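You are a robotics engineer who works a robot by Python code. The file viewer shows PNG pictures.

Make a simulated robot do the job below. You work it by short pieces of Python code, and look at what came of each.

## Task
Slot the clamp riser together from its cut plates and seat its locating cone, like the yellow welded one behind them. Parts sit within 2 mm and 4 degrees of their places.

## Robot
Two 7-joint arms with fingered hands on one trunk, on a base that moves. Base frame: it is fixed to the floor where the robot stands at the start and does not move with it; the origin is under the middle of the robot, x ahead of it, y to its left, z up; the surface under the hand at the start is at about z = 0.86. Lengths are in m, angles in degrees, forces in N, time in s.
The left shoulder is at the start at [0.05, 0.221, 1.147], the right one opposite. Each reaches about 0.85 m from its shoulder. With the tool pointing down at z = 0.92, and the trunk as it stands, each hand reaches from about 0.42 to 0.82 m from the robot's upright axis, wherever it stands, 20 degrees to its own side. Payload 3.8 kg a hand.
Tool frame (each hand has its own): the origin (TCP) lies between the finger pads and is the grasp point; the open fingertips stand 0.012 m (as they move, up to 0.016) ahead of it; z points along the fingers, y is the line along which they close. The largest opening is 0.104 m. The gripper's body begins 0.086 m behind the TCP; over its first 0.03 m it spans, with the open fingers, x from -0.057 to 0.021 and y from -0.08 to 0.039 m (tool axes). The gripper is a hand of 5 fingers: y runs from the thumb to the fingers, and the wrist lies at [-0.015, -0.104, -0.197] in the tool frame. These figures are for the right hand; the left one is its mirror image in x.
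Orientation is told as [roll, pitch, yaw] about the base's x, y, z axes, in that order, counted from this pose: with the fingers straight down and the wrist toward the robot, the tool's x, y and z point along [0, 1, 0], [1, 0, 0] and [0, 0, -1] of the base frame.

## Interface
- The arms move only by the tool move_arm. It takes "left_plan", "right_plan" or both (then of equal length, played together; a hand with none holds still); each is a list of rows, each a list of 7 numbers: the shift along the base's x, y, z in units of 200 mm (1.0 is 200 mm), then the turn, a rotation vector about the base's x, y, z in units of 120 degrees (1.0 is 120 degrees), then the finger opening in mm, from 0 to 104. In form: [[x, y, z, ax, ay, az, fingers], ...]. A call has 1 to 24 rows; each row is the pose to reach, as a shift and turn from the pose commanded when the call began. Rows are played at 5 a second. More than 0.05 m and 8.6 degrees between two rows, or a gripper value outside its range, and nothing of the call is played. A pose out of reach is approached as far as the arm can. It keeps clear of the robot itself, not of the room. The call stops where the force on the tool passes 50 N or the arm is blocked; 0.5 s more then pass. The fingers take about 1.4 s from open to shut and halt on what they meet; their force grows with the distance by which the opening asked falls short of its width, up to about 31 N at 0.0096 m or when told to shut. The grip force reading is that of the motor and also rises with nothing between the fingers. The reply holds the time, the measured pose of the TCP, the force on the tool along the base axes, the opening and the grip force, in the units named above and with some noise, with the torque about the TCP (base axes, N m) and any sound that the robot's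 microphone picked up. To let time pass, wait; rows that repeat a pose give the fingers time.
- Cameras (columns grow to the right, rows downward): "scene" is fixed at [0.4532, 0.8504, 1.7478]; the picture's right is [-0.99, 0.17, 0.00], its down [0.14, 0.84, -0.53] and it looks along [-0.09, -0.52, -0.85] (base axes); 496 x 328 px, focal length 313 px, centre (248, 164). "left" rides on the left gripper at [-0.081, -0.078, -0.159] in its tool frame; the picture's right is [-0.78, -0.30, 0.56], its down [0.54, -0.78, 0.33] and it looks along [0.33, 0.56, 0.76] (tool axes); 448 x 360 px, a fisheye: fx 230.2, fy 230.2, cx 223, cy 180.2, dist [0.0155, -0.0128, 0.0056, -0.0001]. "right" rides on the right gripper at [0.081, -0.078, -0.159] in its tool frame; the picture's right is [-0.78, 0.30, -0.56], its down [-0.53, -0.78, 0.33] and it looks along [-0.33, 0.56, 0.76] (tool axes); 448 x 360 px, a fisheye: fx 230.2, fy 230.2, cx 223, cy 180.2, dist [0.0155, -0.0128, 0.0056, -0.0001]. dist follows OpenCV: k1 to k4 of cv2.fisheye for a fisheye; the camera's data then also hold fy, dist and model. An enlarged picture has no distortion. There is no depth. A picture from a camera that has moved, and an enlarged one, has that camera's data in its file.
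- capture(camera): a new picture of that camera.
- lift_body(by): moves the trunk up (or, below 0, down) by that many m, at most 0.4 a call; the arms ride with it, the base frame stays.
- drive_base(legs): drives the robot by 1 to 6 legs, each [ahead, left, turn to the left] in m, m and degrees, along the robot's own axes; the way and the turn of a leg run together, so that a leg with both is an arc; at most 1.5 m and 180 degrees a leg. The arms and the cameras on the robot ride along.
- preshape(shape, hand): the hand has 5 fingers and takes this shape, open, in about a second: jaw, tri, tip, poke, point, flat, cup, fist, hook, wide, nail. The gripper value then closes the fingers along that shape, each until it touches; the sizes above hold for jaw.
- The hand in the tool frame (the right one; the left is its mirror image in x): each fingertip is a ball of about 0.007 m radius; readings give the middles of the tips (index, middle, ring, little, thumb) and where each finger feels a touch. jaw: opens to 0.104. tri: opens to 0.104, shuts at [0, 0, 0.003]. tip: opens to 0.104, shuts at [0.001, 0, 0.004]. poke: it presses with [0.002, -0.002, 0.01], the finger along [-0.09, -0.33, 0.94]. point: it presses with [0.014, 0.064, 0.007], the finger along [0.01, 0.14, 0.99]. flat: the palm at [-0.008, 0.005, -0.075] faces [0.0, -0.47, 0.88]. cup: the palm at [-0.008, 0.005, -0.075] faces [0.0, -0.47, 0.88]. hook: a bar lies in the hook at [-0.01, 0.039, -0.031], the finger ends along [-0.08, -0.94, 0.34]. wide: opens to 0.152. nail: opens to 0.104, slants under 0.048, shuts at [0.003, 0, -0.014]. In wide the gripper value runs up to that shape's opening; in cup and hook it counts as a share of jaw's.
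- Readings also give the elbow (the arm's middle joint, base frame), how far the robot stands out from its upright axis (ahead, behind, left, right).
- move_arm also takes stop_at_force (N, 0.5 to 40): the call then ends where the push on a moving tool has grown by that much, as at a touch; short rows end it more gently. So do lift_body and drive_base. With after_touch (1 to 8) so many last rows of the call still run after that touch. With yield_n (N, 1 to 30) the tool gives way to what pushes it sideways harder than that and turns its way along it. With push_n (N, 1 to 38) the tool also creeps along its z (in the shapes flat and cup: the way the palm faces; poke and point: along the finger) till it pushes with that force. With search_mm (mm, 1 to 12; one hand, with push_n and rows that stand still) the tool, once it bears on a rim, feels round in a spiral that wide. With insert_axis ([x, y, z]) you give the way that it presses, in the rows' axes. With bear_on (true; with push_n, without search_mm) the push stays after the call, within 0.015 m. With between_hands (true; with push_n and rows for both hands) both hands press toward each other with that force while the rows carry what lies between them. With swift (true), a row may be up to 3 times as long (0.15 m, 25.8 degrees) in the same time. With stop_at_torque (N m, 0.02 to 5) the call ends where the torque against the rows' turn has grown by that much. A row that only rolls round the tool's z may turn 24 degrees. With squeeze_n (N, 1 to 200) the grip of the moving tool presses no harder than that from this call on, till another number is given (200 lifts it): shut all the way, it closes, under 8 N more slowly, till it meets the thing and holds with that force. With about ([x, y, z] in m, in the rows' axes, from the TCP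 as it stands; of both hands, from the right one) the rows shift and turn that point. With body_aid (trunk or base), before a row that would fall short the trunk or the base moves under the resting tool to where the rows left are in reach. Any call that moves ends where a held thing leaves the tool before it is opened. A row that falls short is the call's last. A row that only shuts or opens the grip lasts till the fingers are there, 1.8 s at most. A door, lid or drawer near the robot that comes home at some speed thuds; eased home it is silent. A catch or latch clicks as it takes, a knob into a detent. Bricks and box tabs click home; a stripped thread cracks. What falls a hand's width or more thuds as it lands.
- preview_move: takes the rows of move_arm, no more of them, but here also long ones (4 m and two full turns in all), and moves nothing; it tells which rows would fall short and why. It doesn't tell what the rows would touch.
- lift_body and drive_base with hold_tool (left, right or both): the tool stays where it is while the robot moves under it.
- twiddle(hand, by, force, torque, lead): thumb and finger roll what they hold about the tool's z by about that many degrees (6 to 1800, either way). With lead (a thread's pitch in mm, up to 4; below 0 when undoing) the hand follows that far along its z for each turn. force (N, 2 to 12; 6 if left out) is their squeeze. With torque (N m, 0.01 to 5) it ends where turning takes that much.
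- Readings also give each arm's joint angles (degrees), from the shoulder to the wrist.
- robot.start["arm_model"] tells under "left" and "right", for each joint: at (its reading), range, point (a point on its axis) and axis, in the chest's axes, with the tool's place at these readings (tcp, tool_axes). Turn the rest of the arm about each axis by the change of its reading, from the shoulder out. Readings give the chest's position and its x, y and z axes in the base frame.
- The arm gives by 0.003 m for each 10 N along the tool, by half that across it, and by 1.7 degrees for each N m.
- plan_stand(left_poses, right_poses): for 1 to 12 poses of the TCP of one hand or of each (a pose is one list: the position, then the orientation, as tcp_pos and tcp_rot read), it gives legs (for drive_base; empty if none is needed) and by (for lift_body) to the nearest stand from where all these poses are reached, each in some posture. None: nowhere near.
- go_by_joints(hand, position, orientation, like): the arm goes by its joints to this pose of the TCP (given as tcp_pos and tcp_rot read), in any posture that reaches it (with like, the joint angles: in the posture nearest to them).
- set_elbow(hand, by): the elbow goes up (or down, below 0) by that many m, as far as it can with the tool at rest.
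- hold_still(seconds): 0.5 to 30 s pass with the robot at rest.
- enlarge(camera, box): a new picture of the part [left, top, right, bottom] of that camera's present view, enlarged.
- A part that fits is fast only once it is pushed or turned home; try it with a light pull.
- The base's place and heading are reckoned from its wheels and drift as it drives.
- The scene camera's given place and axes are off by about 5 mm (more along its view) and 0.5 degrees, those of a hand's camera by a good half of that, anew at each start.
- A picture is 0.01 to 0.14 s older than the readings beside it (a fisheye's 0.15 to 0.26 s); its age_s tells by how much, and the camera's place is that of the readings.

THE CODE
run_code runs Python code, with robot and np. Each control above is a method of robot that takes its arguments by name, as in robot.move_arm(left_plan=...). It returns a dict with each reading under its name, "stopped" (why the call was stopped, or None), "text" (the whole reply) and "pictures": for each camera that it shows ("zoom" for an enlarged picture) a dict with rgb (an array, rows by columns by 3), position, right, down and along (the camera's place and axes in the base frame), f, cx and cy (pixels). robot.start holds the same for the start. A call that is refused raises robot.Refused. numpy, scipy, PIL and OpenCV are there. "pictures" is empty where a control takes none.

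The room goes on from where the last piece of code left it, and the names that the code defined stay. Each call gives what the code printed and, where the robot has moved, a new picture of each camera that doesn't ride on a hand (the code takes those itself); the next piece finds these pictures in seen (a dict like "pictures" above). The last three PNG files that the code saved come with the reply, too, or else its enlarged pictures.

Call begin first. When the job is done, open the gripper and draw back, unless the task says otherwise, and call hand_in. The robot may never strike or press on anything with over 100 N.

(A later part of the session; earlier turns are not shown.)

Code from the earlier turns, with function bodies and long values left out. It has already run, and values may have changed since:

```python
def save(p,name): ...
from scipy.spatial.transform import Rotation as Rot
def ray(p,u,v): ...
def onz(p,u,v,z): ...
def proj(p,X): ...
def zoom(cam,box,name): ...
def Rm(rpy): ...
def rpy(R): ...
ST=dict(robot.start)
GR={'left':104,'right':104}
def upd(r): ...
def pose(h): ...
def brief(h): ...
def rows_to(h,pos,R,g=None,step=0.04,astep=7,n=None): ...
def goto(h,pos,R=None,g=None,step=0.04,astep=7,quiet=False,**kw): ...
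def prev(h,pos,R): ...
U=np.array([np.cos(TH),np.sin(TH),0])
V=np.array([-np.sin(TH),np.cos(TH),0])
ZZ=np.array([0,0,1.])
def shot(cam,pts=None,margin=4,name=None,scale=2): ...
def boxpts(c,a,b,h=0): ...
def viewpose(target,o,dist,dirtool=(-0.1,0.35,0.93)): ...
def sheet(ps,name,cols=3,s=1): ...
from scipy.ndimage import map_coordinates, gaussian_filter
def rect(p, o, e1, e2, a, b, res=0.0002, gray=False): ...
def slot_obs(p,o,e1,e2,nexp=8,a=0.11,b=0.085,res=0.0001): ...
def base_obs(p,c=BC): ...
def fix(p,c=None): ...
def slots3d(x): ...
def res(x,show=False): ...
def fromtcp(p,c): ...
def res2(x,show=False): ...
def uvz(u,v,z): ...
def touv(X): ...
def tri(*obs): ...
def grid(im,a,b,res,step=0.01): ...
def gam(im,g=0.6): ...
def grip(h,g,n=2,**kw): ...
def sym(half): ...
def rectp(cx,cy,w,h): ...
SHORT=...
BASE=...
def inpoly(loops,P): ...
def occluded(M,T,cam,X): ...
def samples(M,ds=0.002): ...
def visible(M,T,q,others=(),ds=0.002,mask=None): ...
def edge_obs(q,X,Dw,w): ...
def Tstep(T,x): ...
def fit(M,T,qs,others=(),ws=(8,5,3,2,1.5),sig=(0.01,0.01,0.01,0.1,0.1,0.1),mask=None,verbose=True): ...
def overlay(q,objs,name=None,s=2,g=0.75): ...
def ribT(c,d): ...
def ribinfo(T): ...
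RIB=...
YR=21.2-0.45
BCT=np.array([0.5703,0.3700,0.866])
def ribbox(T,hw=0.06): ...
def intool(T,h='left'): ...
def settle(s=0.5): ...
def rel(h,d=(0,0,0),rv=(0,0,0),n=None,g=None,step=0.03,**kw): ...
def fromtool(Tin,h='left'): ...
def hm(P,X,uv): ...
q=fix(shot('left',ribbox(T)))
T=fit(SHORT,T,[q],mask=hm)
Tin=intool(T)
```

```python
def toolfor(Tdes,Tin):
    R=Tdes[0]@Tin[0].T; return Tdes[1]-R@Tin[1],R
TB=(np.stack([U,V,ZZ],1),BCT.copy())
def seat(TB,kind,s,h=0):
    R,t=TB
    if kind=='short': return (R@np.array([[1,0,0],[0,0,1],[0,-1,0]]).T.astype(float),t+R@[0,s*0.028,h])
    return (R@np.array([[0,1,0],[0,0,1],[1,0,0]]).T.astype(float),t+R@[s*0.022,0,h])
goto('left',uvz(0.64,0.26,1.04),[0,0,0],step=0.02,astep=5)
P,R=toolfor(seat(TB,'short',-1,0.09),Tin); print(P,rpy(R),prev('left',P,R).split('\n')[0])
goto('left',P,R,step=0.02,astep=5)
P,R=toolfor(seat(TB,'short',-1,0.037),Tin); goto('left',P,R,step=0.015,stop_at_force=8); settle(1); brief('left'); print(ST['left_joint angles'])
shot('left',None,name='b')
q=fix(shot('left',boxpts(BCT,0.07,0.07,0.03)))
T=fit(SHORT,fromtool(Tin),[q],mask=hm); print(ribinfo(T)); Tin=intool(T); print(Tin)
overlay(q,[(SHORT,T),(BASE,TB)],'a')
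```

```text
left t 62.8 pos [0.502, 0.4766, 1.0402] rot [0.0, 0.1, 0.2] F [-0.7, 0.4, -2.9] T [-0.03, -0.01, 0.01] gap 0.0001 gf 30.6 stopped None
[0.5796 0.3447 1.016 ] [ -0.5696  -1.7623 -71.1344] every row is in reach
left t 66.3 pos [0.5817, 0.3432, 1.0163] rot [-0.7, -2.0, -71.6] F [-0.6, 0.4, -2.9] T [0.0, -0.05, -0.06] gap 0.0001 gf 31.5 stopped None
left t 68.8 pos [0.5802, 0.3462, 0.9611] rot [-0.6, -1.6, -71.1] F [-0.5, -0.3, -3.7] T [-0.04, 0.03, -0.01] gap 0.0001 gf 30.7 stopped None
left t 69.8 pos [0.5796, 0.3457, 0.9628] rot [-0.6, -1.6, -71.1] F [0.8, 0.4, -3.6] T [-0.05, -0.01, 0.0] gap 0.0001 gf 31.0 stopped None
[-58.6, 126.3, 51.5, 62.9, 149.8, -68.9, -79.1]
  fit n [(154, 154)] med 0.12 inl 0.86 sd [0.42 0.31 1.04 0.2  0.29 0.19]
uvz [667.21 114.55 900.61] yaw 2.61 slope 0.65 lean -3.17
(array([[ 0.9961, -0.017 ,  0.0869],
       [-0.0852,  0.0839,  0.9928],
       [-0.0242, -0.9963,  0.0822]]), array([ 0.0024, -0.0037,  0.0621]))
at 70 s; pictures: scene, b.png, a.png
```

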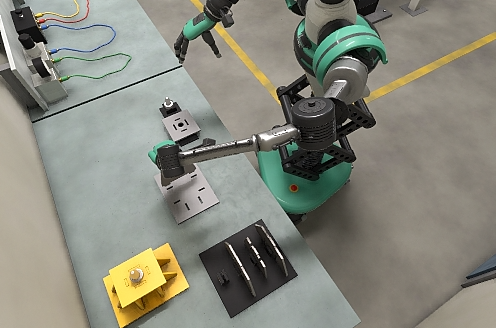

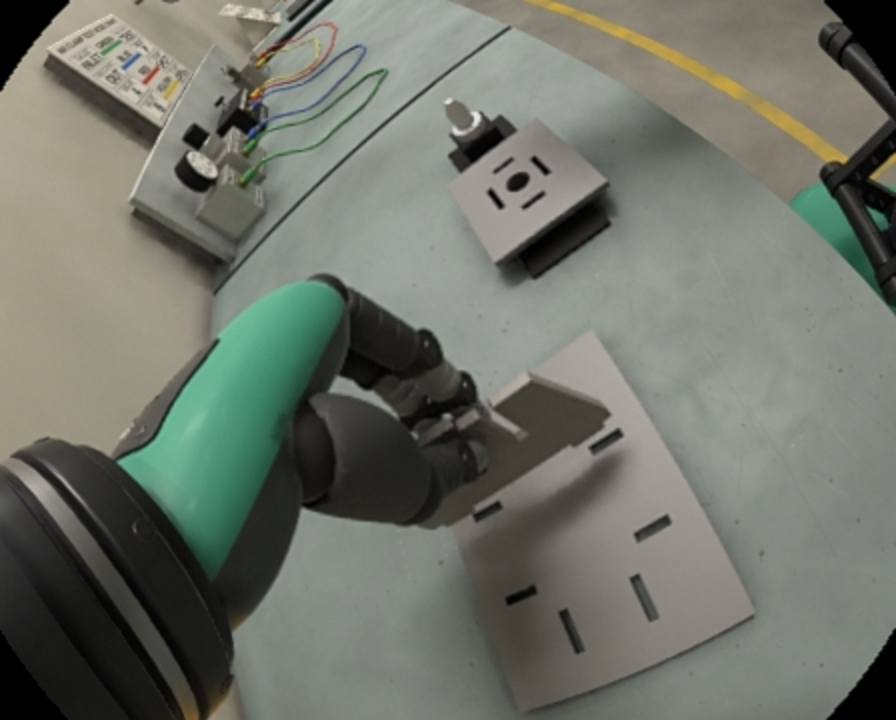

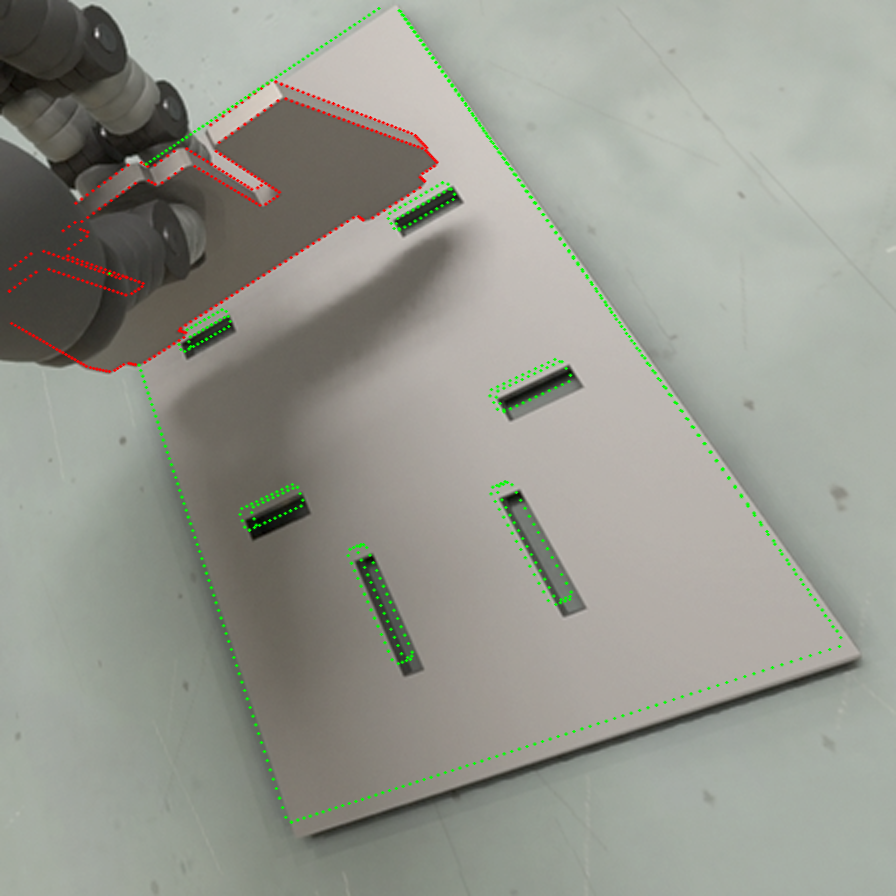

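```python
def coarse(M,T,q,others=(),rng=0.006,st=0.0005,axes=(U,V),mask=None,topz=None):
    P,D,f1,f2=visible(M,T,q,others,mask=mask)
    if topz is not None: k=np.abs(P[:,2]-topz)<1e-6; P=P[k]; D=D[k]
    X=P@T[0].T+T[1]; uv=proj(q,X); d=proj(q,X+D@T[0].T*1e-4)-uv; d/=np.linalg.norm(d,axis=1)[:,None]; n=np.stack([-d[:,1],d[:,0]],1)
    g=gam(q['rgb'],0.8).astype(np.float32)[...,0]; gx=gaussian_filter(g,1.0,order=(0,1)); gy=gaussian_filter(g,1.0,order=(1,0))
    best=(-1,None)
    for a in np.arange(-rng,rng+1e-9,st):
        for b in np.arange(-rng,rng+1e-9,st):
            o=a*axes[0]+b*axes[1]; w=proj(q,X+o)-0.5; C=[w[:,1],w[:,0]]
            s=np.minimum(np.abs(map_coordinates(gx,C,order=1)*n[:,0]+map_coordinates(gy,C,order=1)*n[:,1]),15).sum()
            if s>best[0]: best=(s,o)
    return (T[0],T[1]+best[1])
def relto(T,Tref): return (Tref[0].T@T[0],Tref[0].T@(T[1]-Tref[1]))
def riberr(T,Ts):
    R,t=relto(T,Ts); rv=Rot.from_matrix(R).as_rotvec(degrees=True)
    return R,t,'along %.2f up %.2f across %.2f | lean %.2f yaw %.2f slope %.2f'%(*(t*1000),*rv)
def baseinfo(T): return 'base uvz %s rot %s'%((touv(T[1])*1000).round(2),Rot.from_matrix(np.stack([U,V,ZZ])@T[0]).as_rotvec(degrees=True).round(2))
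def measure(M,kind,s,hw,placed=(),name='a',co=False,tabx=0.042):
    global TB,Tin,TR
    T=fromtool(Tin); q1=fix(shot('left',ribbox(T,hw))); q2=fix(shot('left',boxpts(TB[1],0.07,0.085,0.02)))
    TR=fit(M,T,[q1],mask=HM[kind],verbose=False); Tin=intool(TR)
    oth=[(M,TR)]+[(m,seat(TB,k,ss)) for m,k,ss in placed]
    if co: TB=coarse(BASE,TB,q2,oth,topz=0)
    TB=fit(BASE,TB,[q1,q2],oth,ws=(4,3,2,1.5),mask=lambda P,X,uv:P[:,2]>-1e-6,verbose=False)
    R,t,txt=riberr(TR,seat(TB,kind,s)); print(txt,'|',baseinfo(TB))
    tb=[(t+R@[x,-0.007,0])*1000 for x in(-tabx,tabx)]; print('   tabs',tb[0].round(2),tb[1].round(2),'in hand',(Tin[1]*1000).round(1),Rot.from_matrix(Tin[0]@np.array([[1,0,0],[0,0,-1],[0,1,0.]])).as_rotvec(degrees=True).round(2))
    if name:
        objs=[(M,TR),(BASE,TB)]+[(m,seat(TB,k,ss)) for m,k,ss in placed]
        sheet([overlay(q1,objs,s=1.6),overlay(q2,objs,s=1.6)],name,cols=2)
    return R,t
HM={'short':hm}
measure(SHORT,'short',-1,0.06,co=True); print(ST['left_fingertips'],ST['left_touch'])
settle(3)
measure(SHORT,'short',-1,0.06); print(ST['left_fingertips'],ST['left_touch'])
```

```text
along 2.89 up 34.97 across -1.49 | lean 2.82 yaw 2.40 slope 0.39 | base uvz [664.37 141.46 866.58] rot [ 0.26 -0.3   0.3 ]
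   tabs [-39.03  27.64  -0.08] [44.9  28.31 -3.59] in hand [ 2.4 -3.9 61.3] [ 4.66  1.3  -5.03]
[[-0.0088, 0.008, 0.0039], [0.0096, 0.0056, 0.0047], [0.0251, -0.0043, -0.0658], [0.0375, -0.0053, -0.0707], [-0.0004, -0.006, 0.0039]] [[-0.0098, 0.004, 0.0036], [0.0086, 0.0016, 0.003], None, None, [-0.0002, -0.0023, 0.0028]]
along 3.64 up 35.37 across -1.63 | lean 2.56 yaw 2.62 slope 0.97 | base uvz [664.4  141.47 866.59] rot [ 0.32 -0.29  0.31]
   tabs [-38.2   27.63  -0.04] [45.7  29.13 -3.84] in hand [ 3.2 -4.  60.8] [ 4.46  1.88 -5.24]
[[-0.0085, 0.0068, 0.0041], [0.0096, 0.0056, 0.0047], [0.0251, -0.0043, -0.0658], [0.0375, -0.0053, -0.0707], [-0.0004, -0.0068, 0.0024]] [[-0.0088, 0.0031, 0.0039], [0.0088, 0.0017, 0.0026], None, None, [0.0005, -0.0021, 0.002]]
at 73 s; pictures: scene, a.png
```

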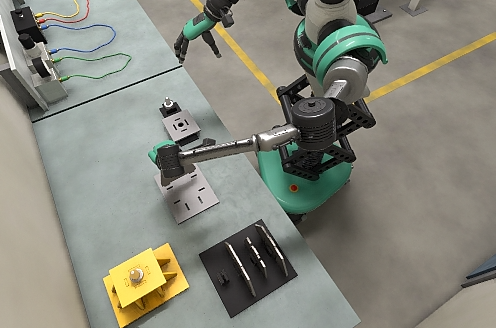

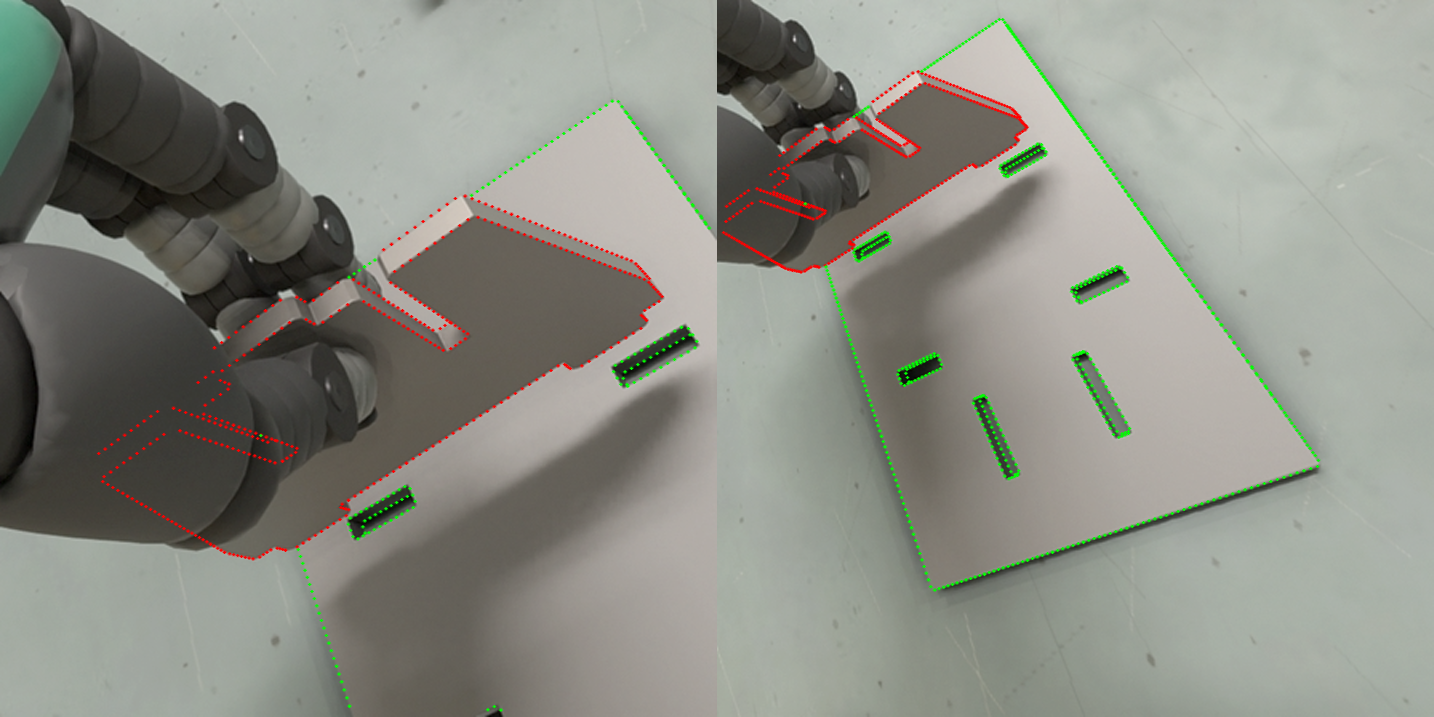

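```python
def correct(kind,s,h,frac=1,off=(0,0),**kw):
    Td=seat(TB,kind,s,h); Td=(Td[0],Td[1]+Td[0]@[off[0],0,off[1]])
    P,R=toolfor(Td,Tin); p0,Ra=pose('left')
    d=P-p0; rv=Rot.from_matrix(R@Ra.T).as_rotvec(degrees=True)
    n=max(2,int(np.ceil(np.linalg.norm(d)/0.008)),int(np.ceil(np.linalg.norm(rv)/2)))
    r=rel('left',d*frac,rv*frac,n=n,**kw); st=r['stopped']; settle(); 
    print('  moved',(touv(d)*1000).round(2),rv.round(2),'stopped',st,'F',ST['left_mean force'])
correct('short',-1,0.014,stop_at_force=4); measure(SHORT,'short',-1,0.06,name=None)
correct('short',-1,0.010,stop_at_force=4); measure(SHORT,'short',-1,0.06); print(ST['left_joint angles'])
```

```text
moved [ -2.52   1.28 -21.33] [-2.73 -0.02 -2.62] stopped None F [-0.09, -0.23, -2.82]
along -1.47 up 13.71 across 0.88 | lean 0.17 yaw -1.25 slope -0.50 | base uvz [665.09 143.17 866.23] rot [ 0.09 -0.14  0.19]
   tabs [-43.52   7.07  -0.06] [40.46  6.34  1.78] in hand [ 2.4 -5.4 60.1] [ 4.71  1.16 -3.51]
  moved [ 0.96  1.05 -3.71] [ 0.02 -0.53  1.25] stopped None F [0.14, -0.06, -2.95]
along 0.67 up 7.29 across 0.97 | lean -1.04 yaw 0.22 slope -0.19 | base uvz [664.11 142.78 867.95] rot [ 1.07 -0.41  0.21]
   tabs [-41.35   0.43   1.26] [42.65  0.15  0.94] in hand [ 2.7 -3.8 62.1] [ 4.6   1.28 -4.06]
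[-63.2, 125.4, 53.3, 61.5, 152.9, -68.5, -84.4]
at 76 s; pictures: scene, a.png
```

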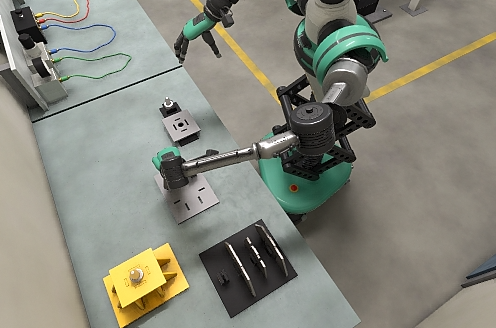

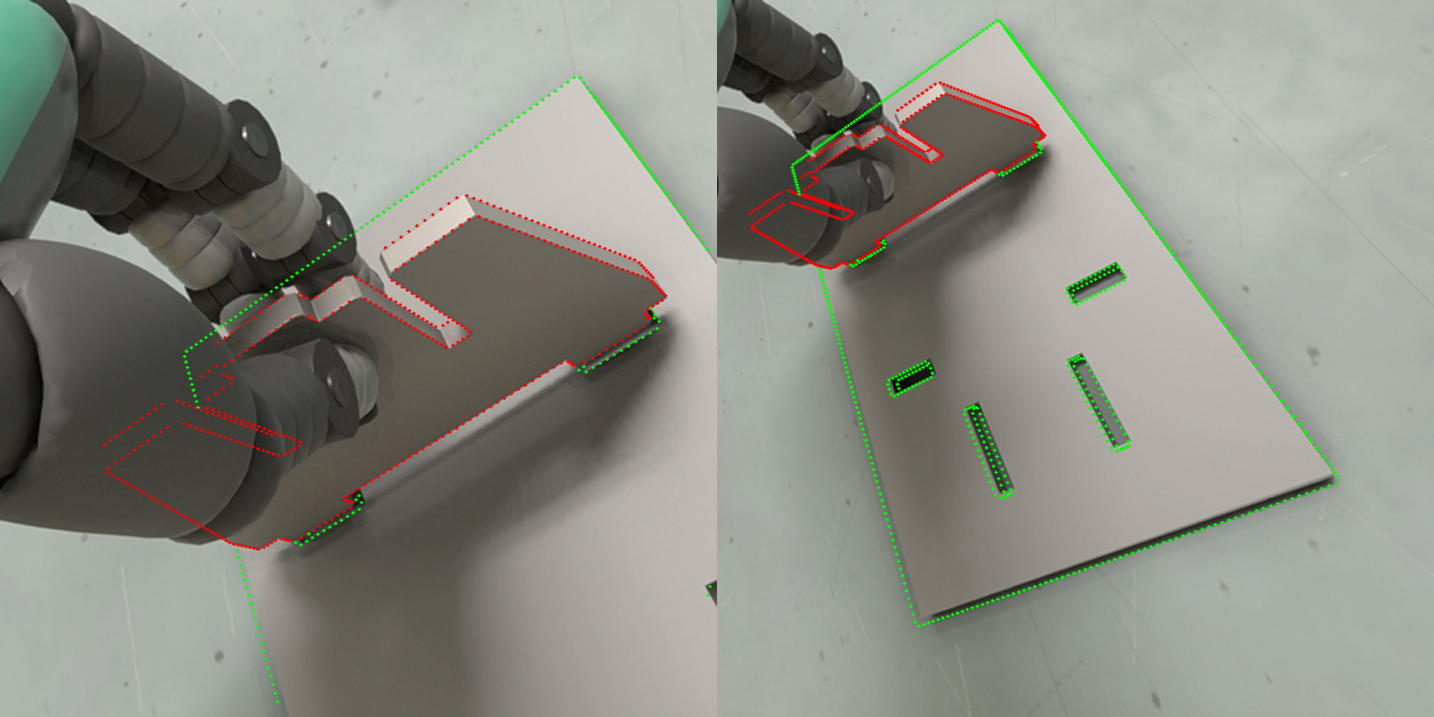

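```python
def camT(q): return (np.stack([q['right'],q['down'],q['along']],1),np.array(q['position']))
def comp(A,B): return (A[0]@B[0],A[1]+A[0]@B[1])
slotmask=lambda P,X,uv:(P[:,2]>-1e-6)&(np.abs(P[:,0])<0.065)&(np.abs(P[:,1])<0.09)
RB0=np.stack([U,V,ZZ],1)@Rot.from_rotvec([0.2,-0.2,0.2],degrees=True).as_matrix()
def fitbase(qs,oth,rng=0.004,z0=None,verbose=False):
    T=(TB[0],np.r_[TB[1][:2],0.8663 if z0 is None else z0])
    T=(Rot.from_rotvec([0,0,Rot.from_matrix(T[0]).as_rotvec()[2]]).as_matrix(),T[1])
    T=coarse(BASE,T,qs[-1],oth,rng=rng,mask=slotmask)
    T=fit(BASE,T,qs,oth,ws=(3,2),mask=slotmask,sig=(0.01,0.01,0.002,0.005,0.005,0.02),verbose=verbose)
    T=fit(BASE,T,qs,oth,ws=(2,1.5),mask=lambda P,X,uv:P[:,2]>-1e-6,sig=(0.01,0.01,0.002,0.005,0.005,0.02),verbose=verbose)
    return T
def measure(M,kind,s,hw,placed=(),name='a',rng=0.004,tabx=0.042):
    global TB,Tin,TR,Tcam,q1,q2
    T=fromtool(Tin); q1=fix(shot('left',ribbox(T,hw))); q2=fix(shot('left',boxpts(TB[1],0.07,0.085,0.02)))
    if Tcam is not None: T=comp(camT(q1),Tcam)
    TR=fit(M,T,[q1],mask=HM[kind],verbose=False,ws=(6,4,3,2,1.5)); Tin=intool(TR); Tcam=relto(TR,camT(q1))
    oth=[(M,TR)]+[(m,seat(TB,k,ss)) for m,k,ss in placed]
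    TB=fitbase([q1,q2],oth,rng)
    R,t,txt=riberr(TR,seat(TB,kind,s)); print(txt,'|',baseinfo(TB))
    tb=[(t+R@[x,-0.007,0])*1000-[x*1000,0,0] for x in(-tabx,tabx)]; print('   tabs',tb[0].round(2),tb[1].round(2),'in cam',(Tcam[1]*1000).round(1),Rot.from_matrix(Tin[0]@np.array([[1,0,0],[0,0,-1],[0,1,0.]])).as_rotvec(degrees=True).round(2))
    if name:
        objs=[(M,TR),(BASE,TB)]+[(m,seat(TB,k,ss)) for m,k,ss in placed]
        sheet([overlay(q1,objs,s=1.6),overlay(q2,objs,s=1.6)],name,cols=2)
    return R,t
Tcam=None
measure(SHORT,'short',-1,0.06)
def tabviews(name='b',tabx=0.042):
    ims=[]
    for x in(-tabx,tabx):
        c=TR[1]+TR[0]@[x,-0.005,0]; ims.append(gam(shot('left',boxpts(c,0.014,0.014,0.0))['rgb'],0.7))
    sheet(ims,name,cols=2,s=1.4)
tabviews()
```

```text
along 0.45 up 9.79 across 0.19 | lean -0.04 yaw 0.24 slope 0.03 | base uvz [664.36 141.79 864.99] rot [ 0.05 -0.2   0.2 ]
   tabs [0.46 2.76 0.37] [0.46 2.81 0.02] in cam [ 36.5  60.2 233.7] [ 4.58  1.29 -4.06]
at 76 s; pictures: a.png, b.png
```

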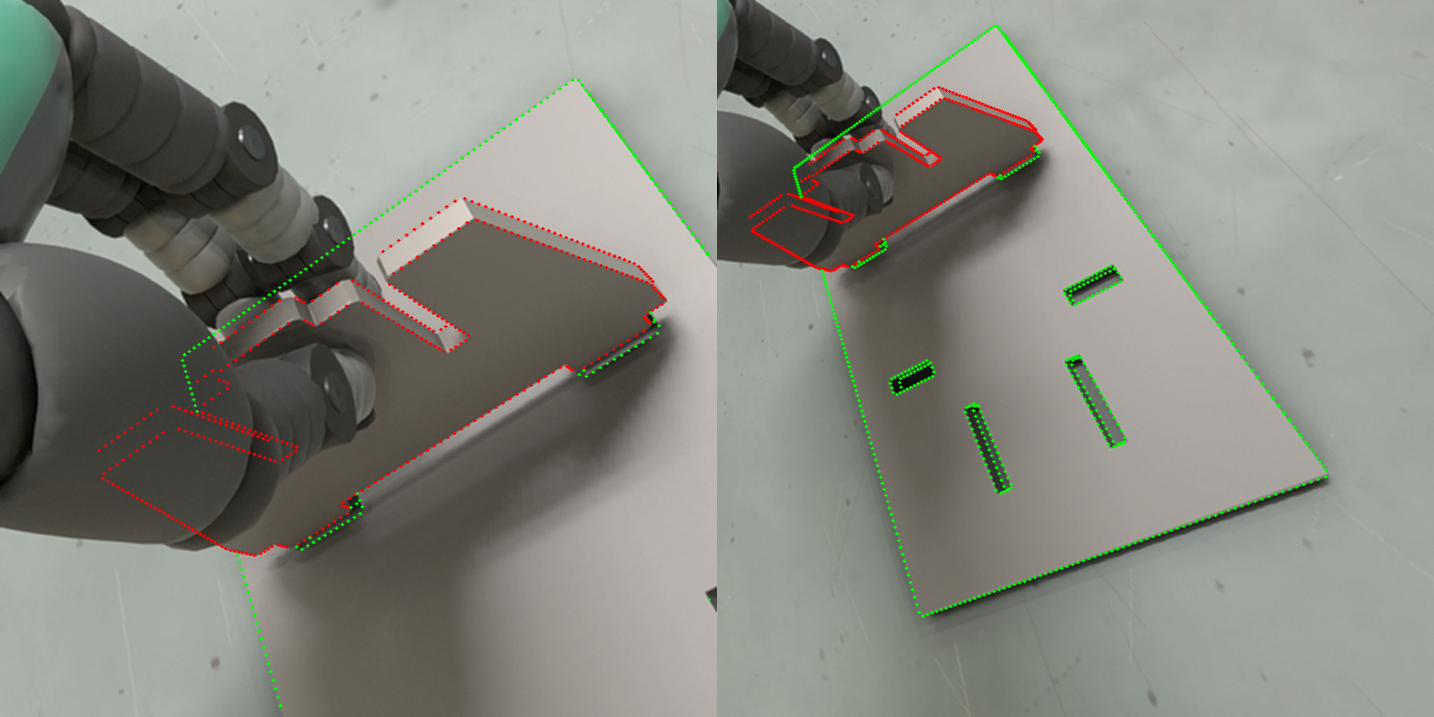

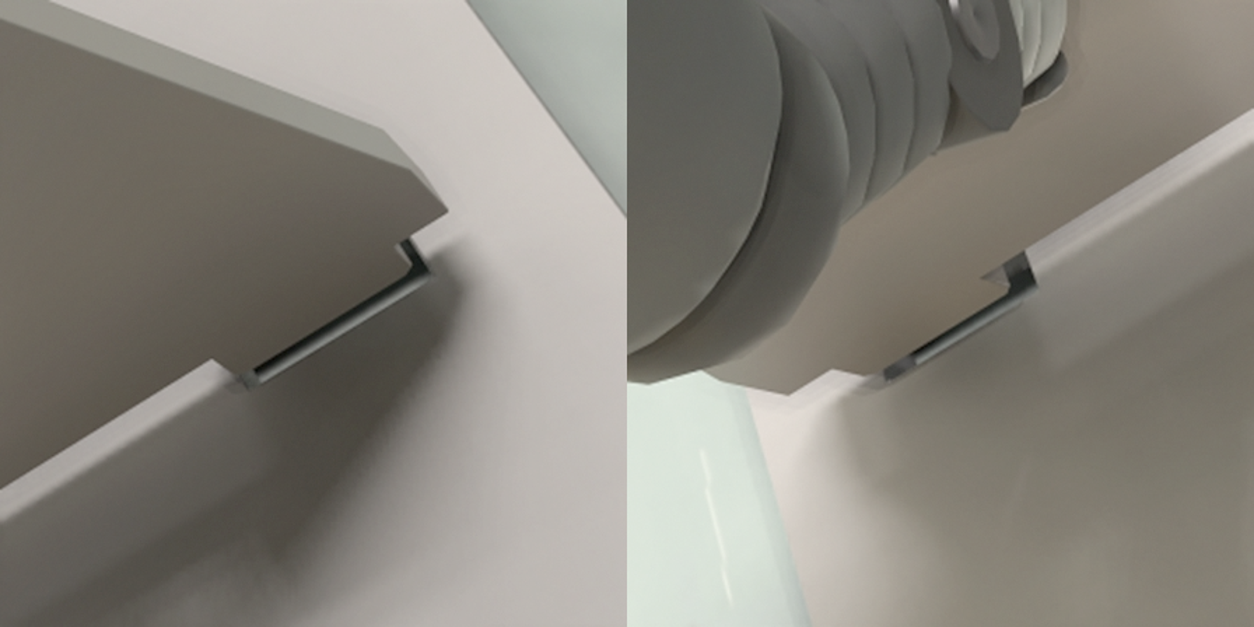

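```python
r=rel('left',-0.005*ZZ-0.0003*U+0.0001*V,n=5,stop_at_force=4); print(r['stopped']); settle(); brief('left'); print(ST['left_mean force'],ST['left_joint angles'])
measure(SHORT,'short',-1,0.06); tabviews()
```

```text
None
left t 77.9 pos [0.5763, 0.346, 0.9333] rot [-0.8, -4.6, -72.4] F [1.3, 0.1, 1.0] T [0.0, 0.0, 0.03] gap 0.0001 gf 31.2 stopped None
[0.87, 0.21, 0.39] [-63.6, 125.2, 53.2, 61.9, 152.9, -68.1, -84.6]
along -0.20 up 4.55 across 0.12 | lean 0.03 yaw -0.85 slope -0.68 | base uvz [664.3  142.38 866.57] rot [ 0.17 -0.26  0.16]
   tabs [-0.28 -1.95 -0.51] [-0.29 -2.94  0.74] in cam [ 37.1  60.8 235.3] [ 4.76  0.5  -2.96]
at 78 s; pictures: scene, a.png, b.png
```

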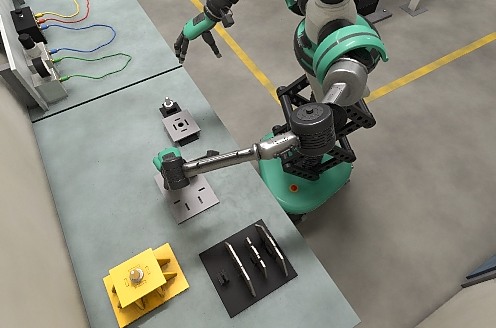

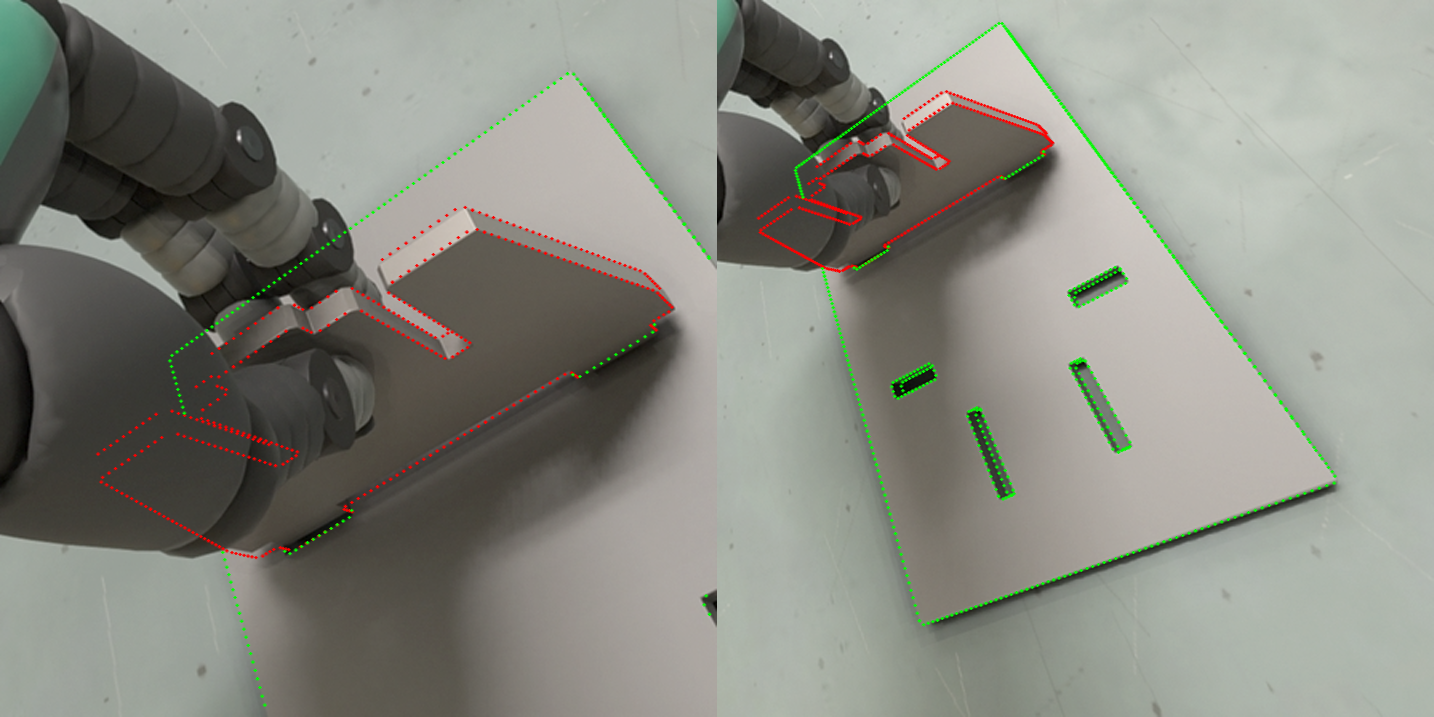

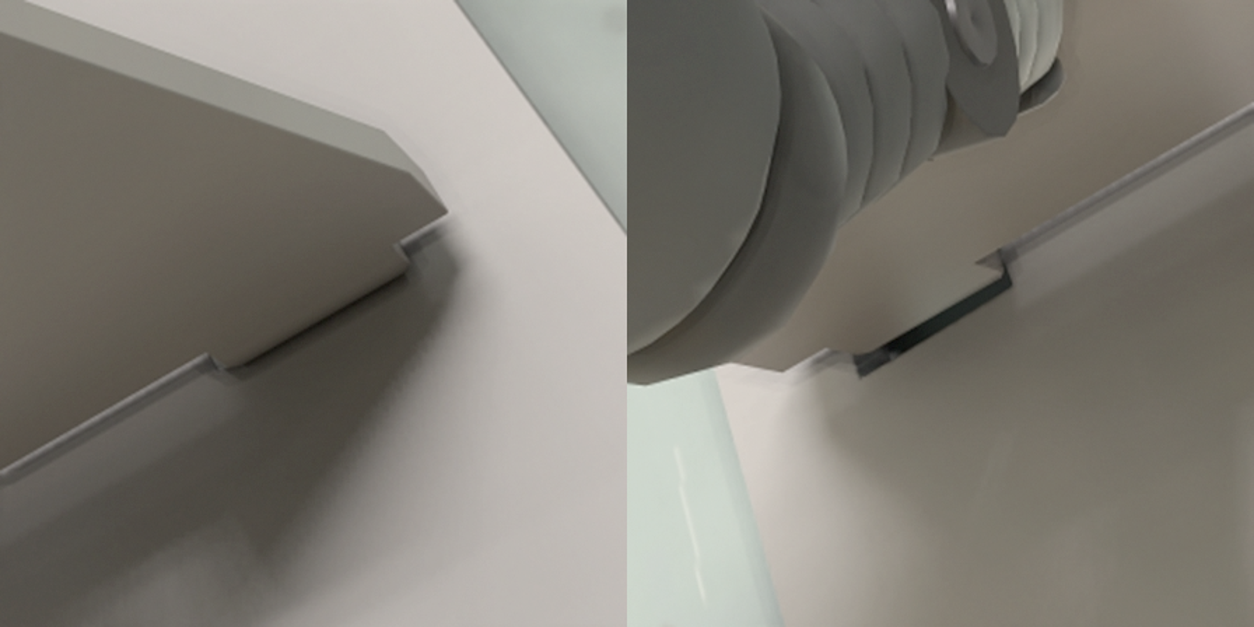

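```python
def score(M,T,q,mask=None,others=()):
    P,D,f1,f2=visible(M,T,q,others,mask=mask); e,n,ok=edge_obs(q,P@T[0].T+T[1],D@T[0].T,1.5)
    r=((proj(q,P@T[0].T+T[1])-e)*n).sum(1); return (np.exp(-0.5*(r/0.4)**2)*ok).mean()
rng_=np.random.default_rng(0)
def multifit(M,T,q,mask=None,others=(),n=8,good=0.72,sp=(0.0012,1.2)):
    best=None
    for k in range(n):
        T1=T if k==0 else Tstep(T,np.r_[rng_.normal(size=3)*sp[0],np.radians(rng_.normal(size=3)*sp[1])])
        T1=fit(M,T1,[q],others,mask=mask,verbose=False,ws=(8,5,3,2,1.5) if k%2==0 else (12,7,4,2,1.5)); s=score(M,T1,q,mask,others)
        if best is None or s>best[0]: best=(s,T1)
        if s>good and k>=1: break
    return best
def hm(P,X,uv): return (P[:,0]<0.005)|((P[:,1]<0.001)&(P[:,0]<0.055))
HM['short']=hm
def measure(M,kind,s,hw,placed=(),name='a',rng=0.004,tabx=0.042):
    global TB,Tin,TR,Tcam,q1,q2
    T=fromtool(Tin); q1=fix(shot('left',ribbox(T,hw))); q2=fix(shot('left',boxpts(TB[1],0.07,0.085,0.02)))
    if Tcam is not None: T=comp(camT(q1),Tcam)
    pl=[(m,seat(TB,k,ss)) for m,k,ss in placed]
    sc,TR=multifit(M,T,q1,HM[kind],pl); Tin=intool(TR); Tcam=relto(TR,camT(q1))
    oth=[(M,TR)]+pl
    TB=fitbase([q1,q2],oth,rng); sb=score(BASE,TB,q2,lambda P,X,uv:P[:,2]>-1e-6,oth)
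    R,t,txt=riberr(TR,seat(TB,kind,s)); print(txt,'|',baseinfo(TB),'scores %.2f %.2f'%(sc,sb))
    tb=[(t+R@[x,-0.007,0])*1000-[x*1000,0,0] for x in(-tabx,tabx)]; print('   tabs',tb[0].round(2),tb[1].round(2),'in cam',(Tcam[1]*1000).round(1),Rot.from_matrix(Tin[0]@np.array([[1,0,0],[0,0,-1],[0,1,0.]])).as_rotvec(degrees=True).round(2))
    if name:
        objs=[(M,TR),(BASE,TB)]+[(m,seat(TB,k,ss)) for m,k,ss in placed]
        sheet([overlay(q1,objs,s=1.6),overlay(q2,objs,s=1.6)],name,cols=2)
    return R,t
import time; t0=time.time()
measure(SHORT,'short',-1,0.06); print(time.time()-t0); overlay(q1,[(SHORT,TR)],'b',s=2.5)
```

```text
along -0.26 up 6.38 across 0.35 | lean -0.83 yaw -1.68 slope -0.17 | base uvz [664.26 142.4  866.62] rot [ 0.12 -0.26  0.15] scores 0.69 0.75
   tabs [-0.26 -0.51 -0.78] [-0.3  -0.74  1.68] in cam [ 36.1  59.8 234. ] [ 3.88  1.   -2.09]
8.050045490264893
at 78 s; pictures: a.png, b.png
```

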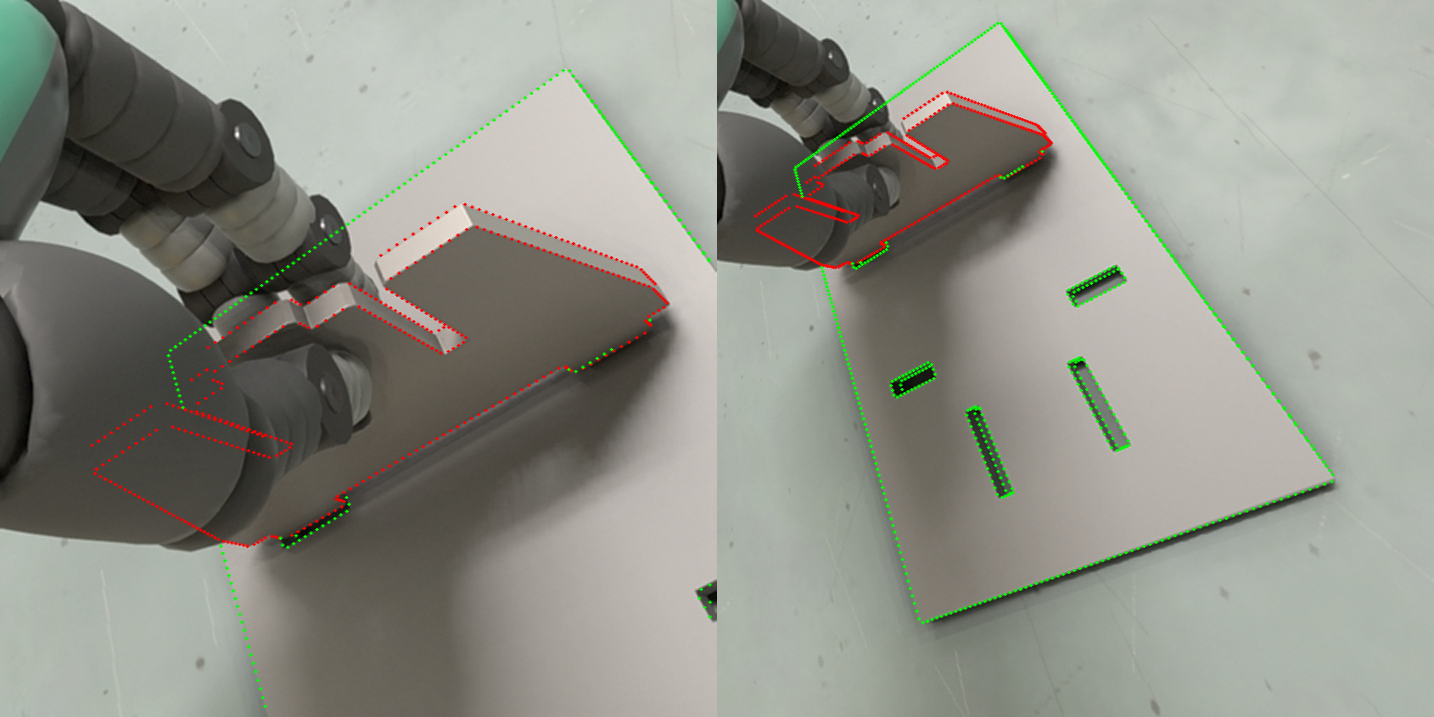

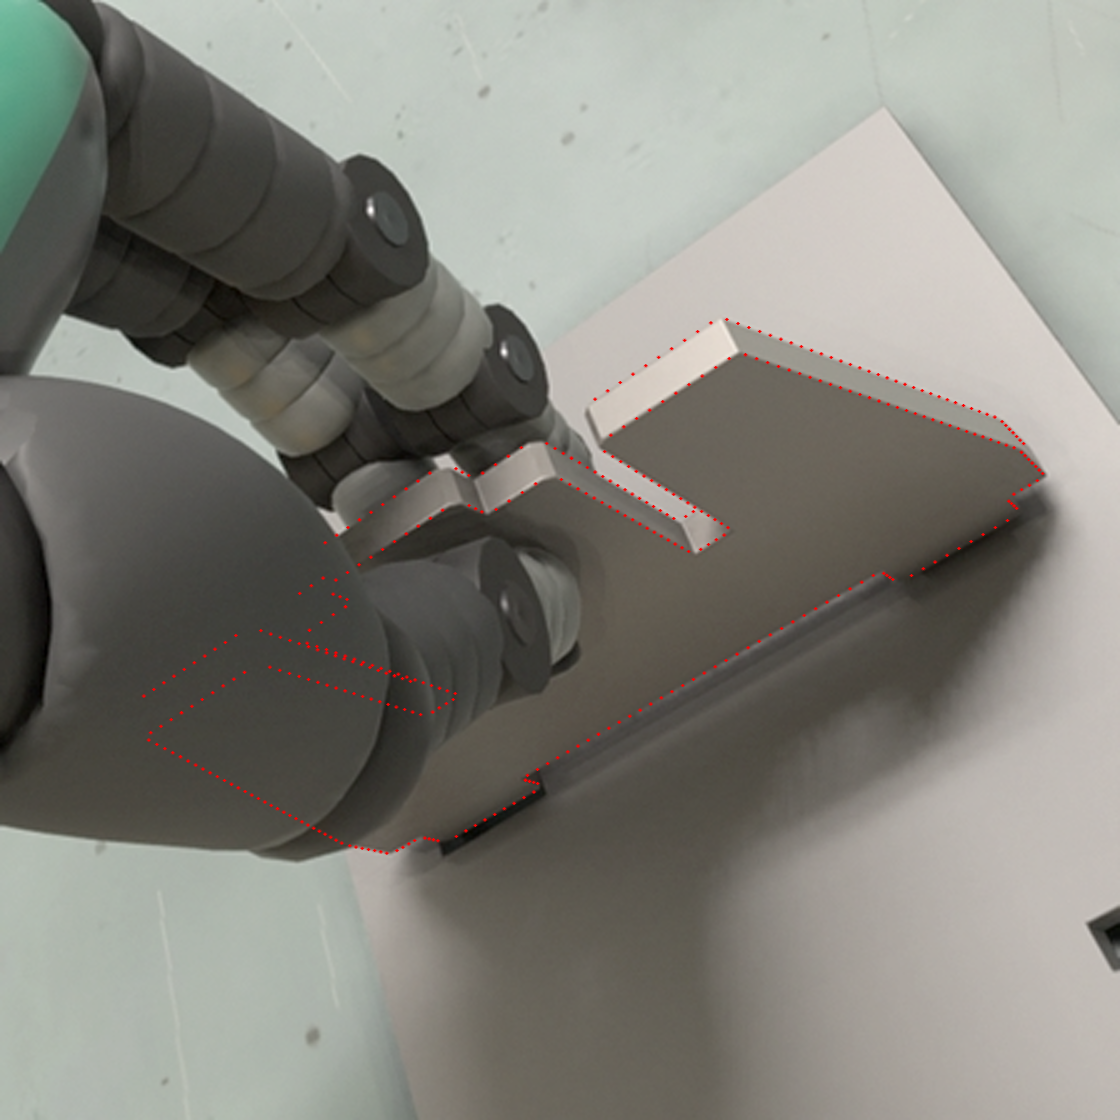

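```python
r=rel('left',0.0005*ZZ+0.0004*V+0.0001*U,[0,0,1.7],n=3); settle(); print(ST['left_mean force'])
measure(SHORT,'short',-1,0.06); tabviews(); print(ST['left_fingertips'])
```

```text
[-0.3, -0.14, -1.3]
along -0.55 up 6.14 across 0.08 | lean -0.76 yaw -1.29 slope -0.62 | base uvz [664.95 142.51 866.44] rot [ 0.06 -0.23  0.22] scores 0.69 0.75
   tabs [-0.62 -0.41 -0.77] [-0.64 -1.31  1.12] in cam [ 36.5  59.7 233.9] [ 3.98  0.66 -1.08]
[[-0.0083, 0.0066, 0.0029], [0.0101, 0.0063, 0.0045], [0.0251, -0.0043, -0.0658], [0.0375, -0.0053, -0.0707], [0.0007, -0.0071, 0.003]]
at 79 s; pictures: scene, a.png, b.png
```

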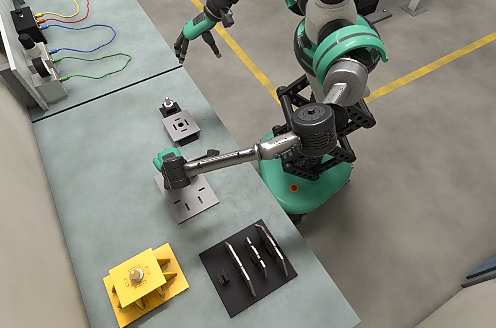

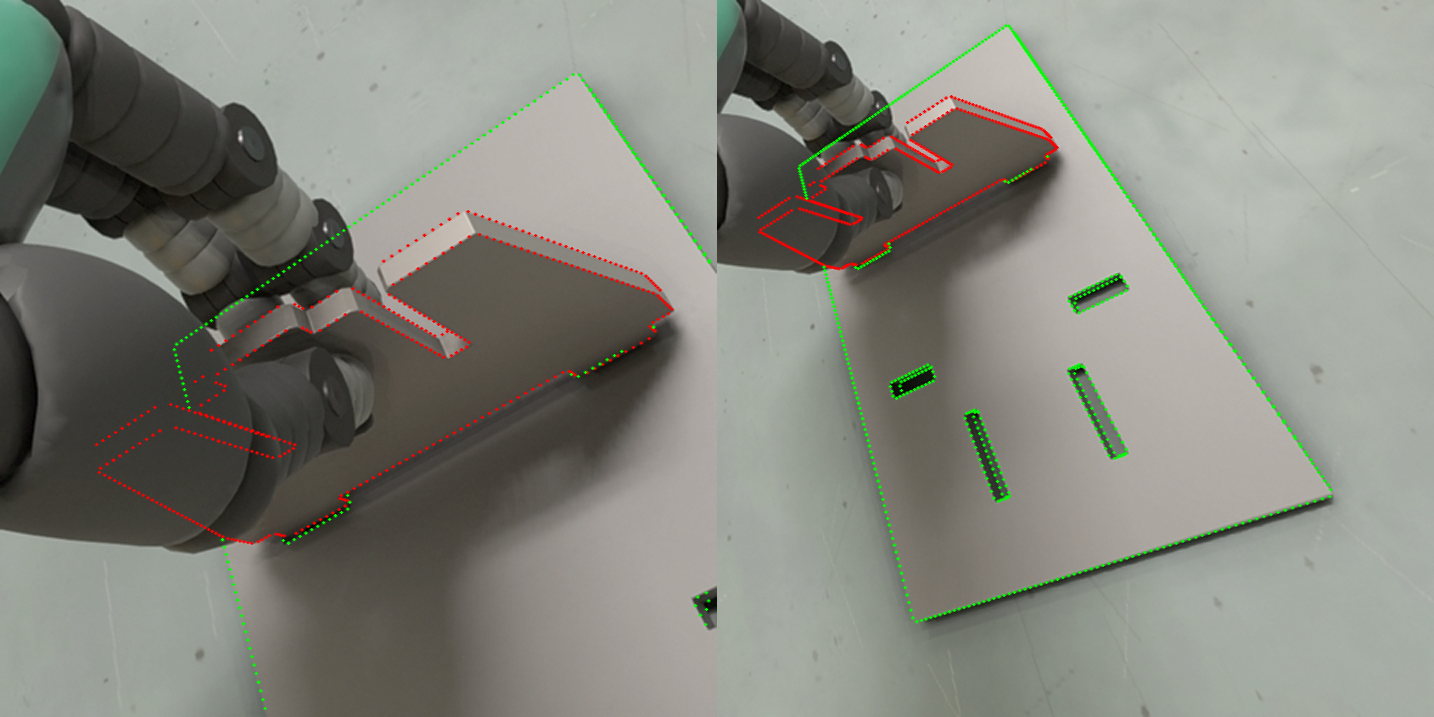

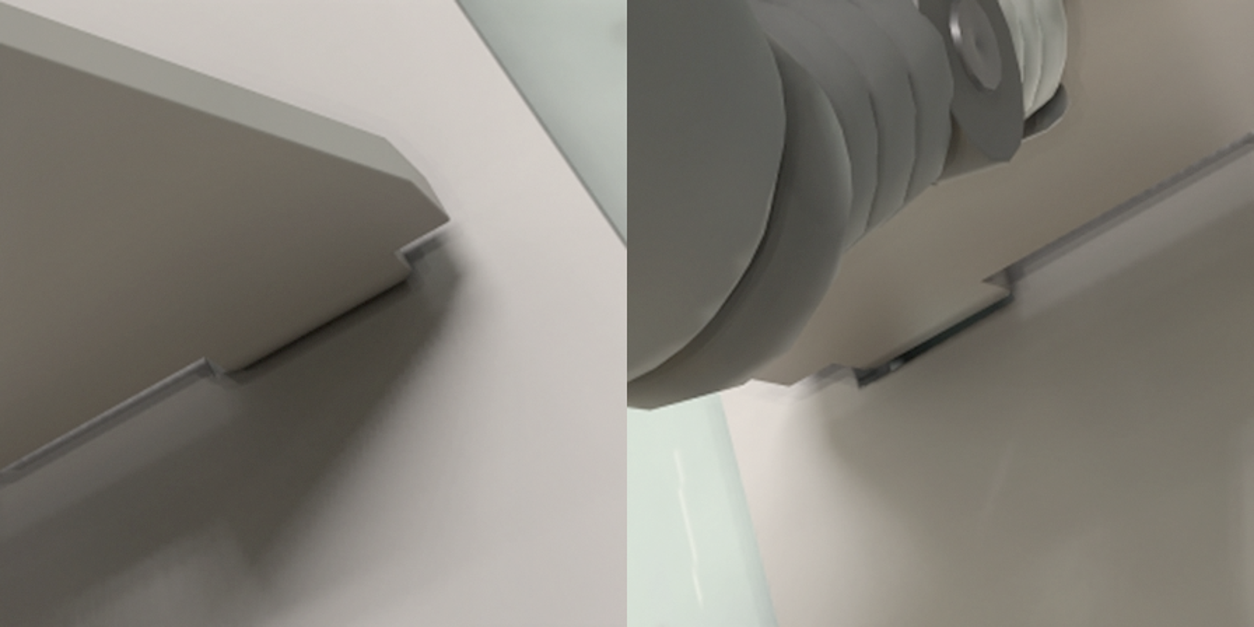

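```python
r=rel('left',0.0003*ZZ+0.0004*U,[0,0,1.6],n=3); settle(); print(ST['left_mean force'])
measure(SHORT,'short',-1,0.06,name=None); tabviews(); print(ST['left_fingertips'])
```

```text
[0.19, 0.19, -2.83]
along -0.72 up 6.39 across 0.51 | lean -0.89 yaw 0.25 slope -0.67 | base uvz [664.15 142.85 866.46] rot [ 0.26 -0.17  0.29] scores 0.69 0.78
   tabs [-0.79 -0.11  0.8 ] [-0.8  -1.1   0.43] in cam [ 36.5  59.7 233.8] [ 3.96  0.54 -0.89]
[[-0.0083, 0.0066, 0.0029], [0.0101, 0.0063, 0.0045], [0.0251, -0.0043, -0.0658], [0.0375, -0.0053, -0.0707], [0.0007, -0.0071, 0.003]]
at 81 s; pictures: scene, b.png
```

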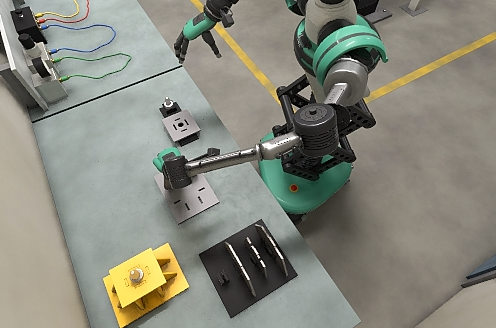

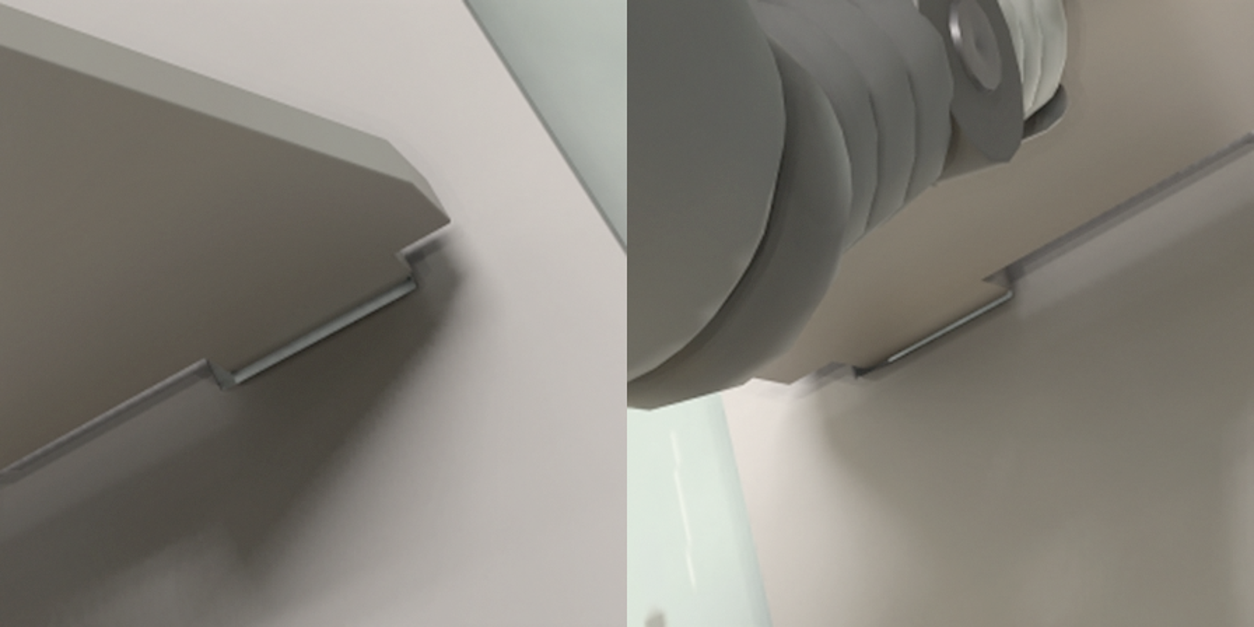

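```python
r=rel('left',0.0004*V+0.0004*U,n=1)
r=rel('left',-0.004*ZZ,n=4,stop_at_force=4); print(r['stopped']); settle(); print(ST['left_mean force'],ST['left_joint angles'])
measure(SHORT,'short',-1,0.06,name=None); tabviews()
```

```text
None
[0.15, -0.13, -3.16] [-63.0, 123.8, 52.6, 64.1, 152.3, -65.0, -81.9]
along 0.16 up 1.85 across -0.07 | lean -2.25 yaw 0.17 slope -0.42 | base uvz [665.6  141.71 866.11] rot [ 0.18 -0.22  0.17] scores 0.69 0.68
   tabs [ 0.11 -4.83  0.32] [ 0.11 -5.46  0.09] in cam [ 35.9  59.  234.6] [ 2.52  0.83 -0.66]
at 83 s; pictures: scene, b.png
```

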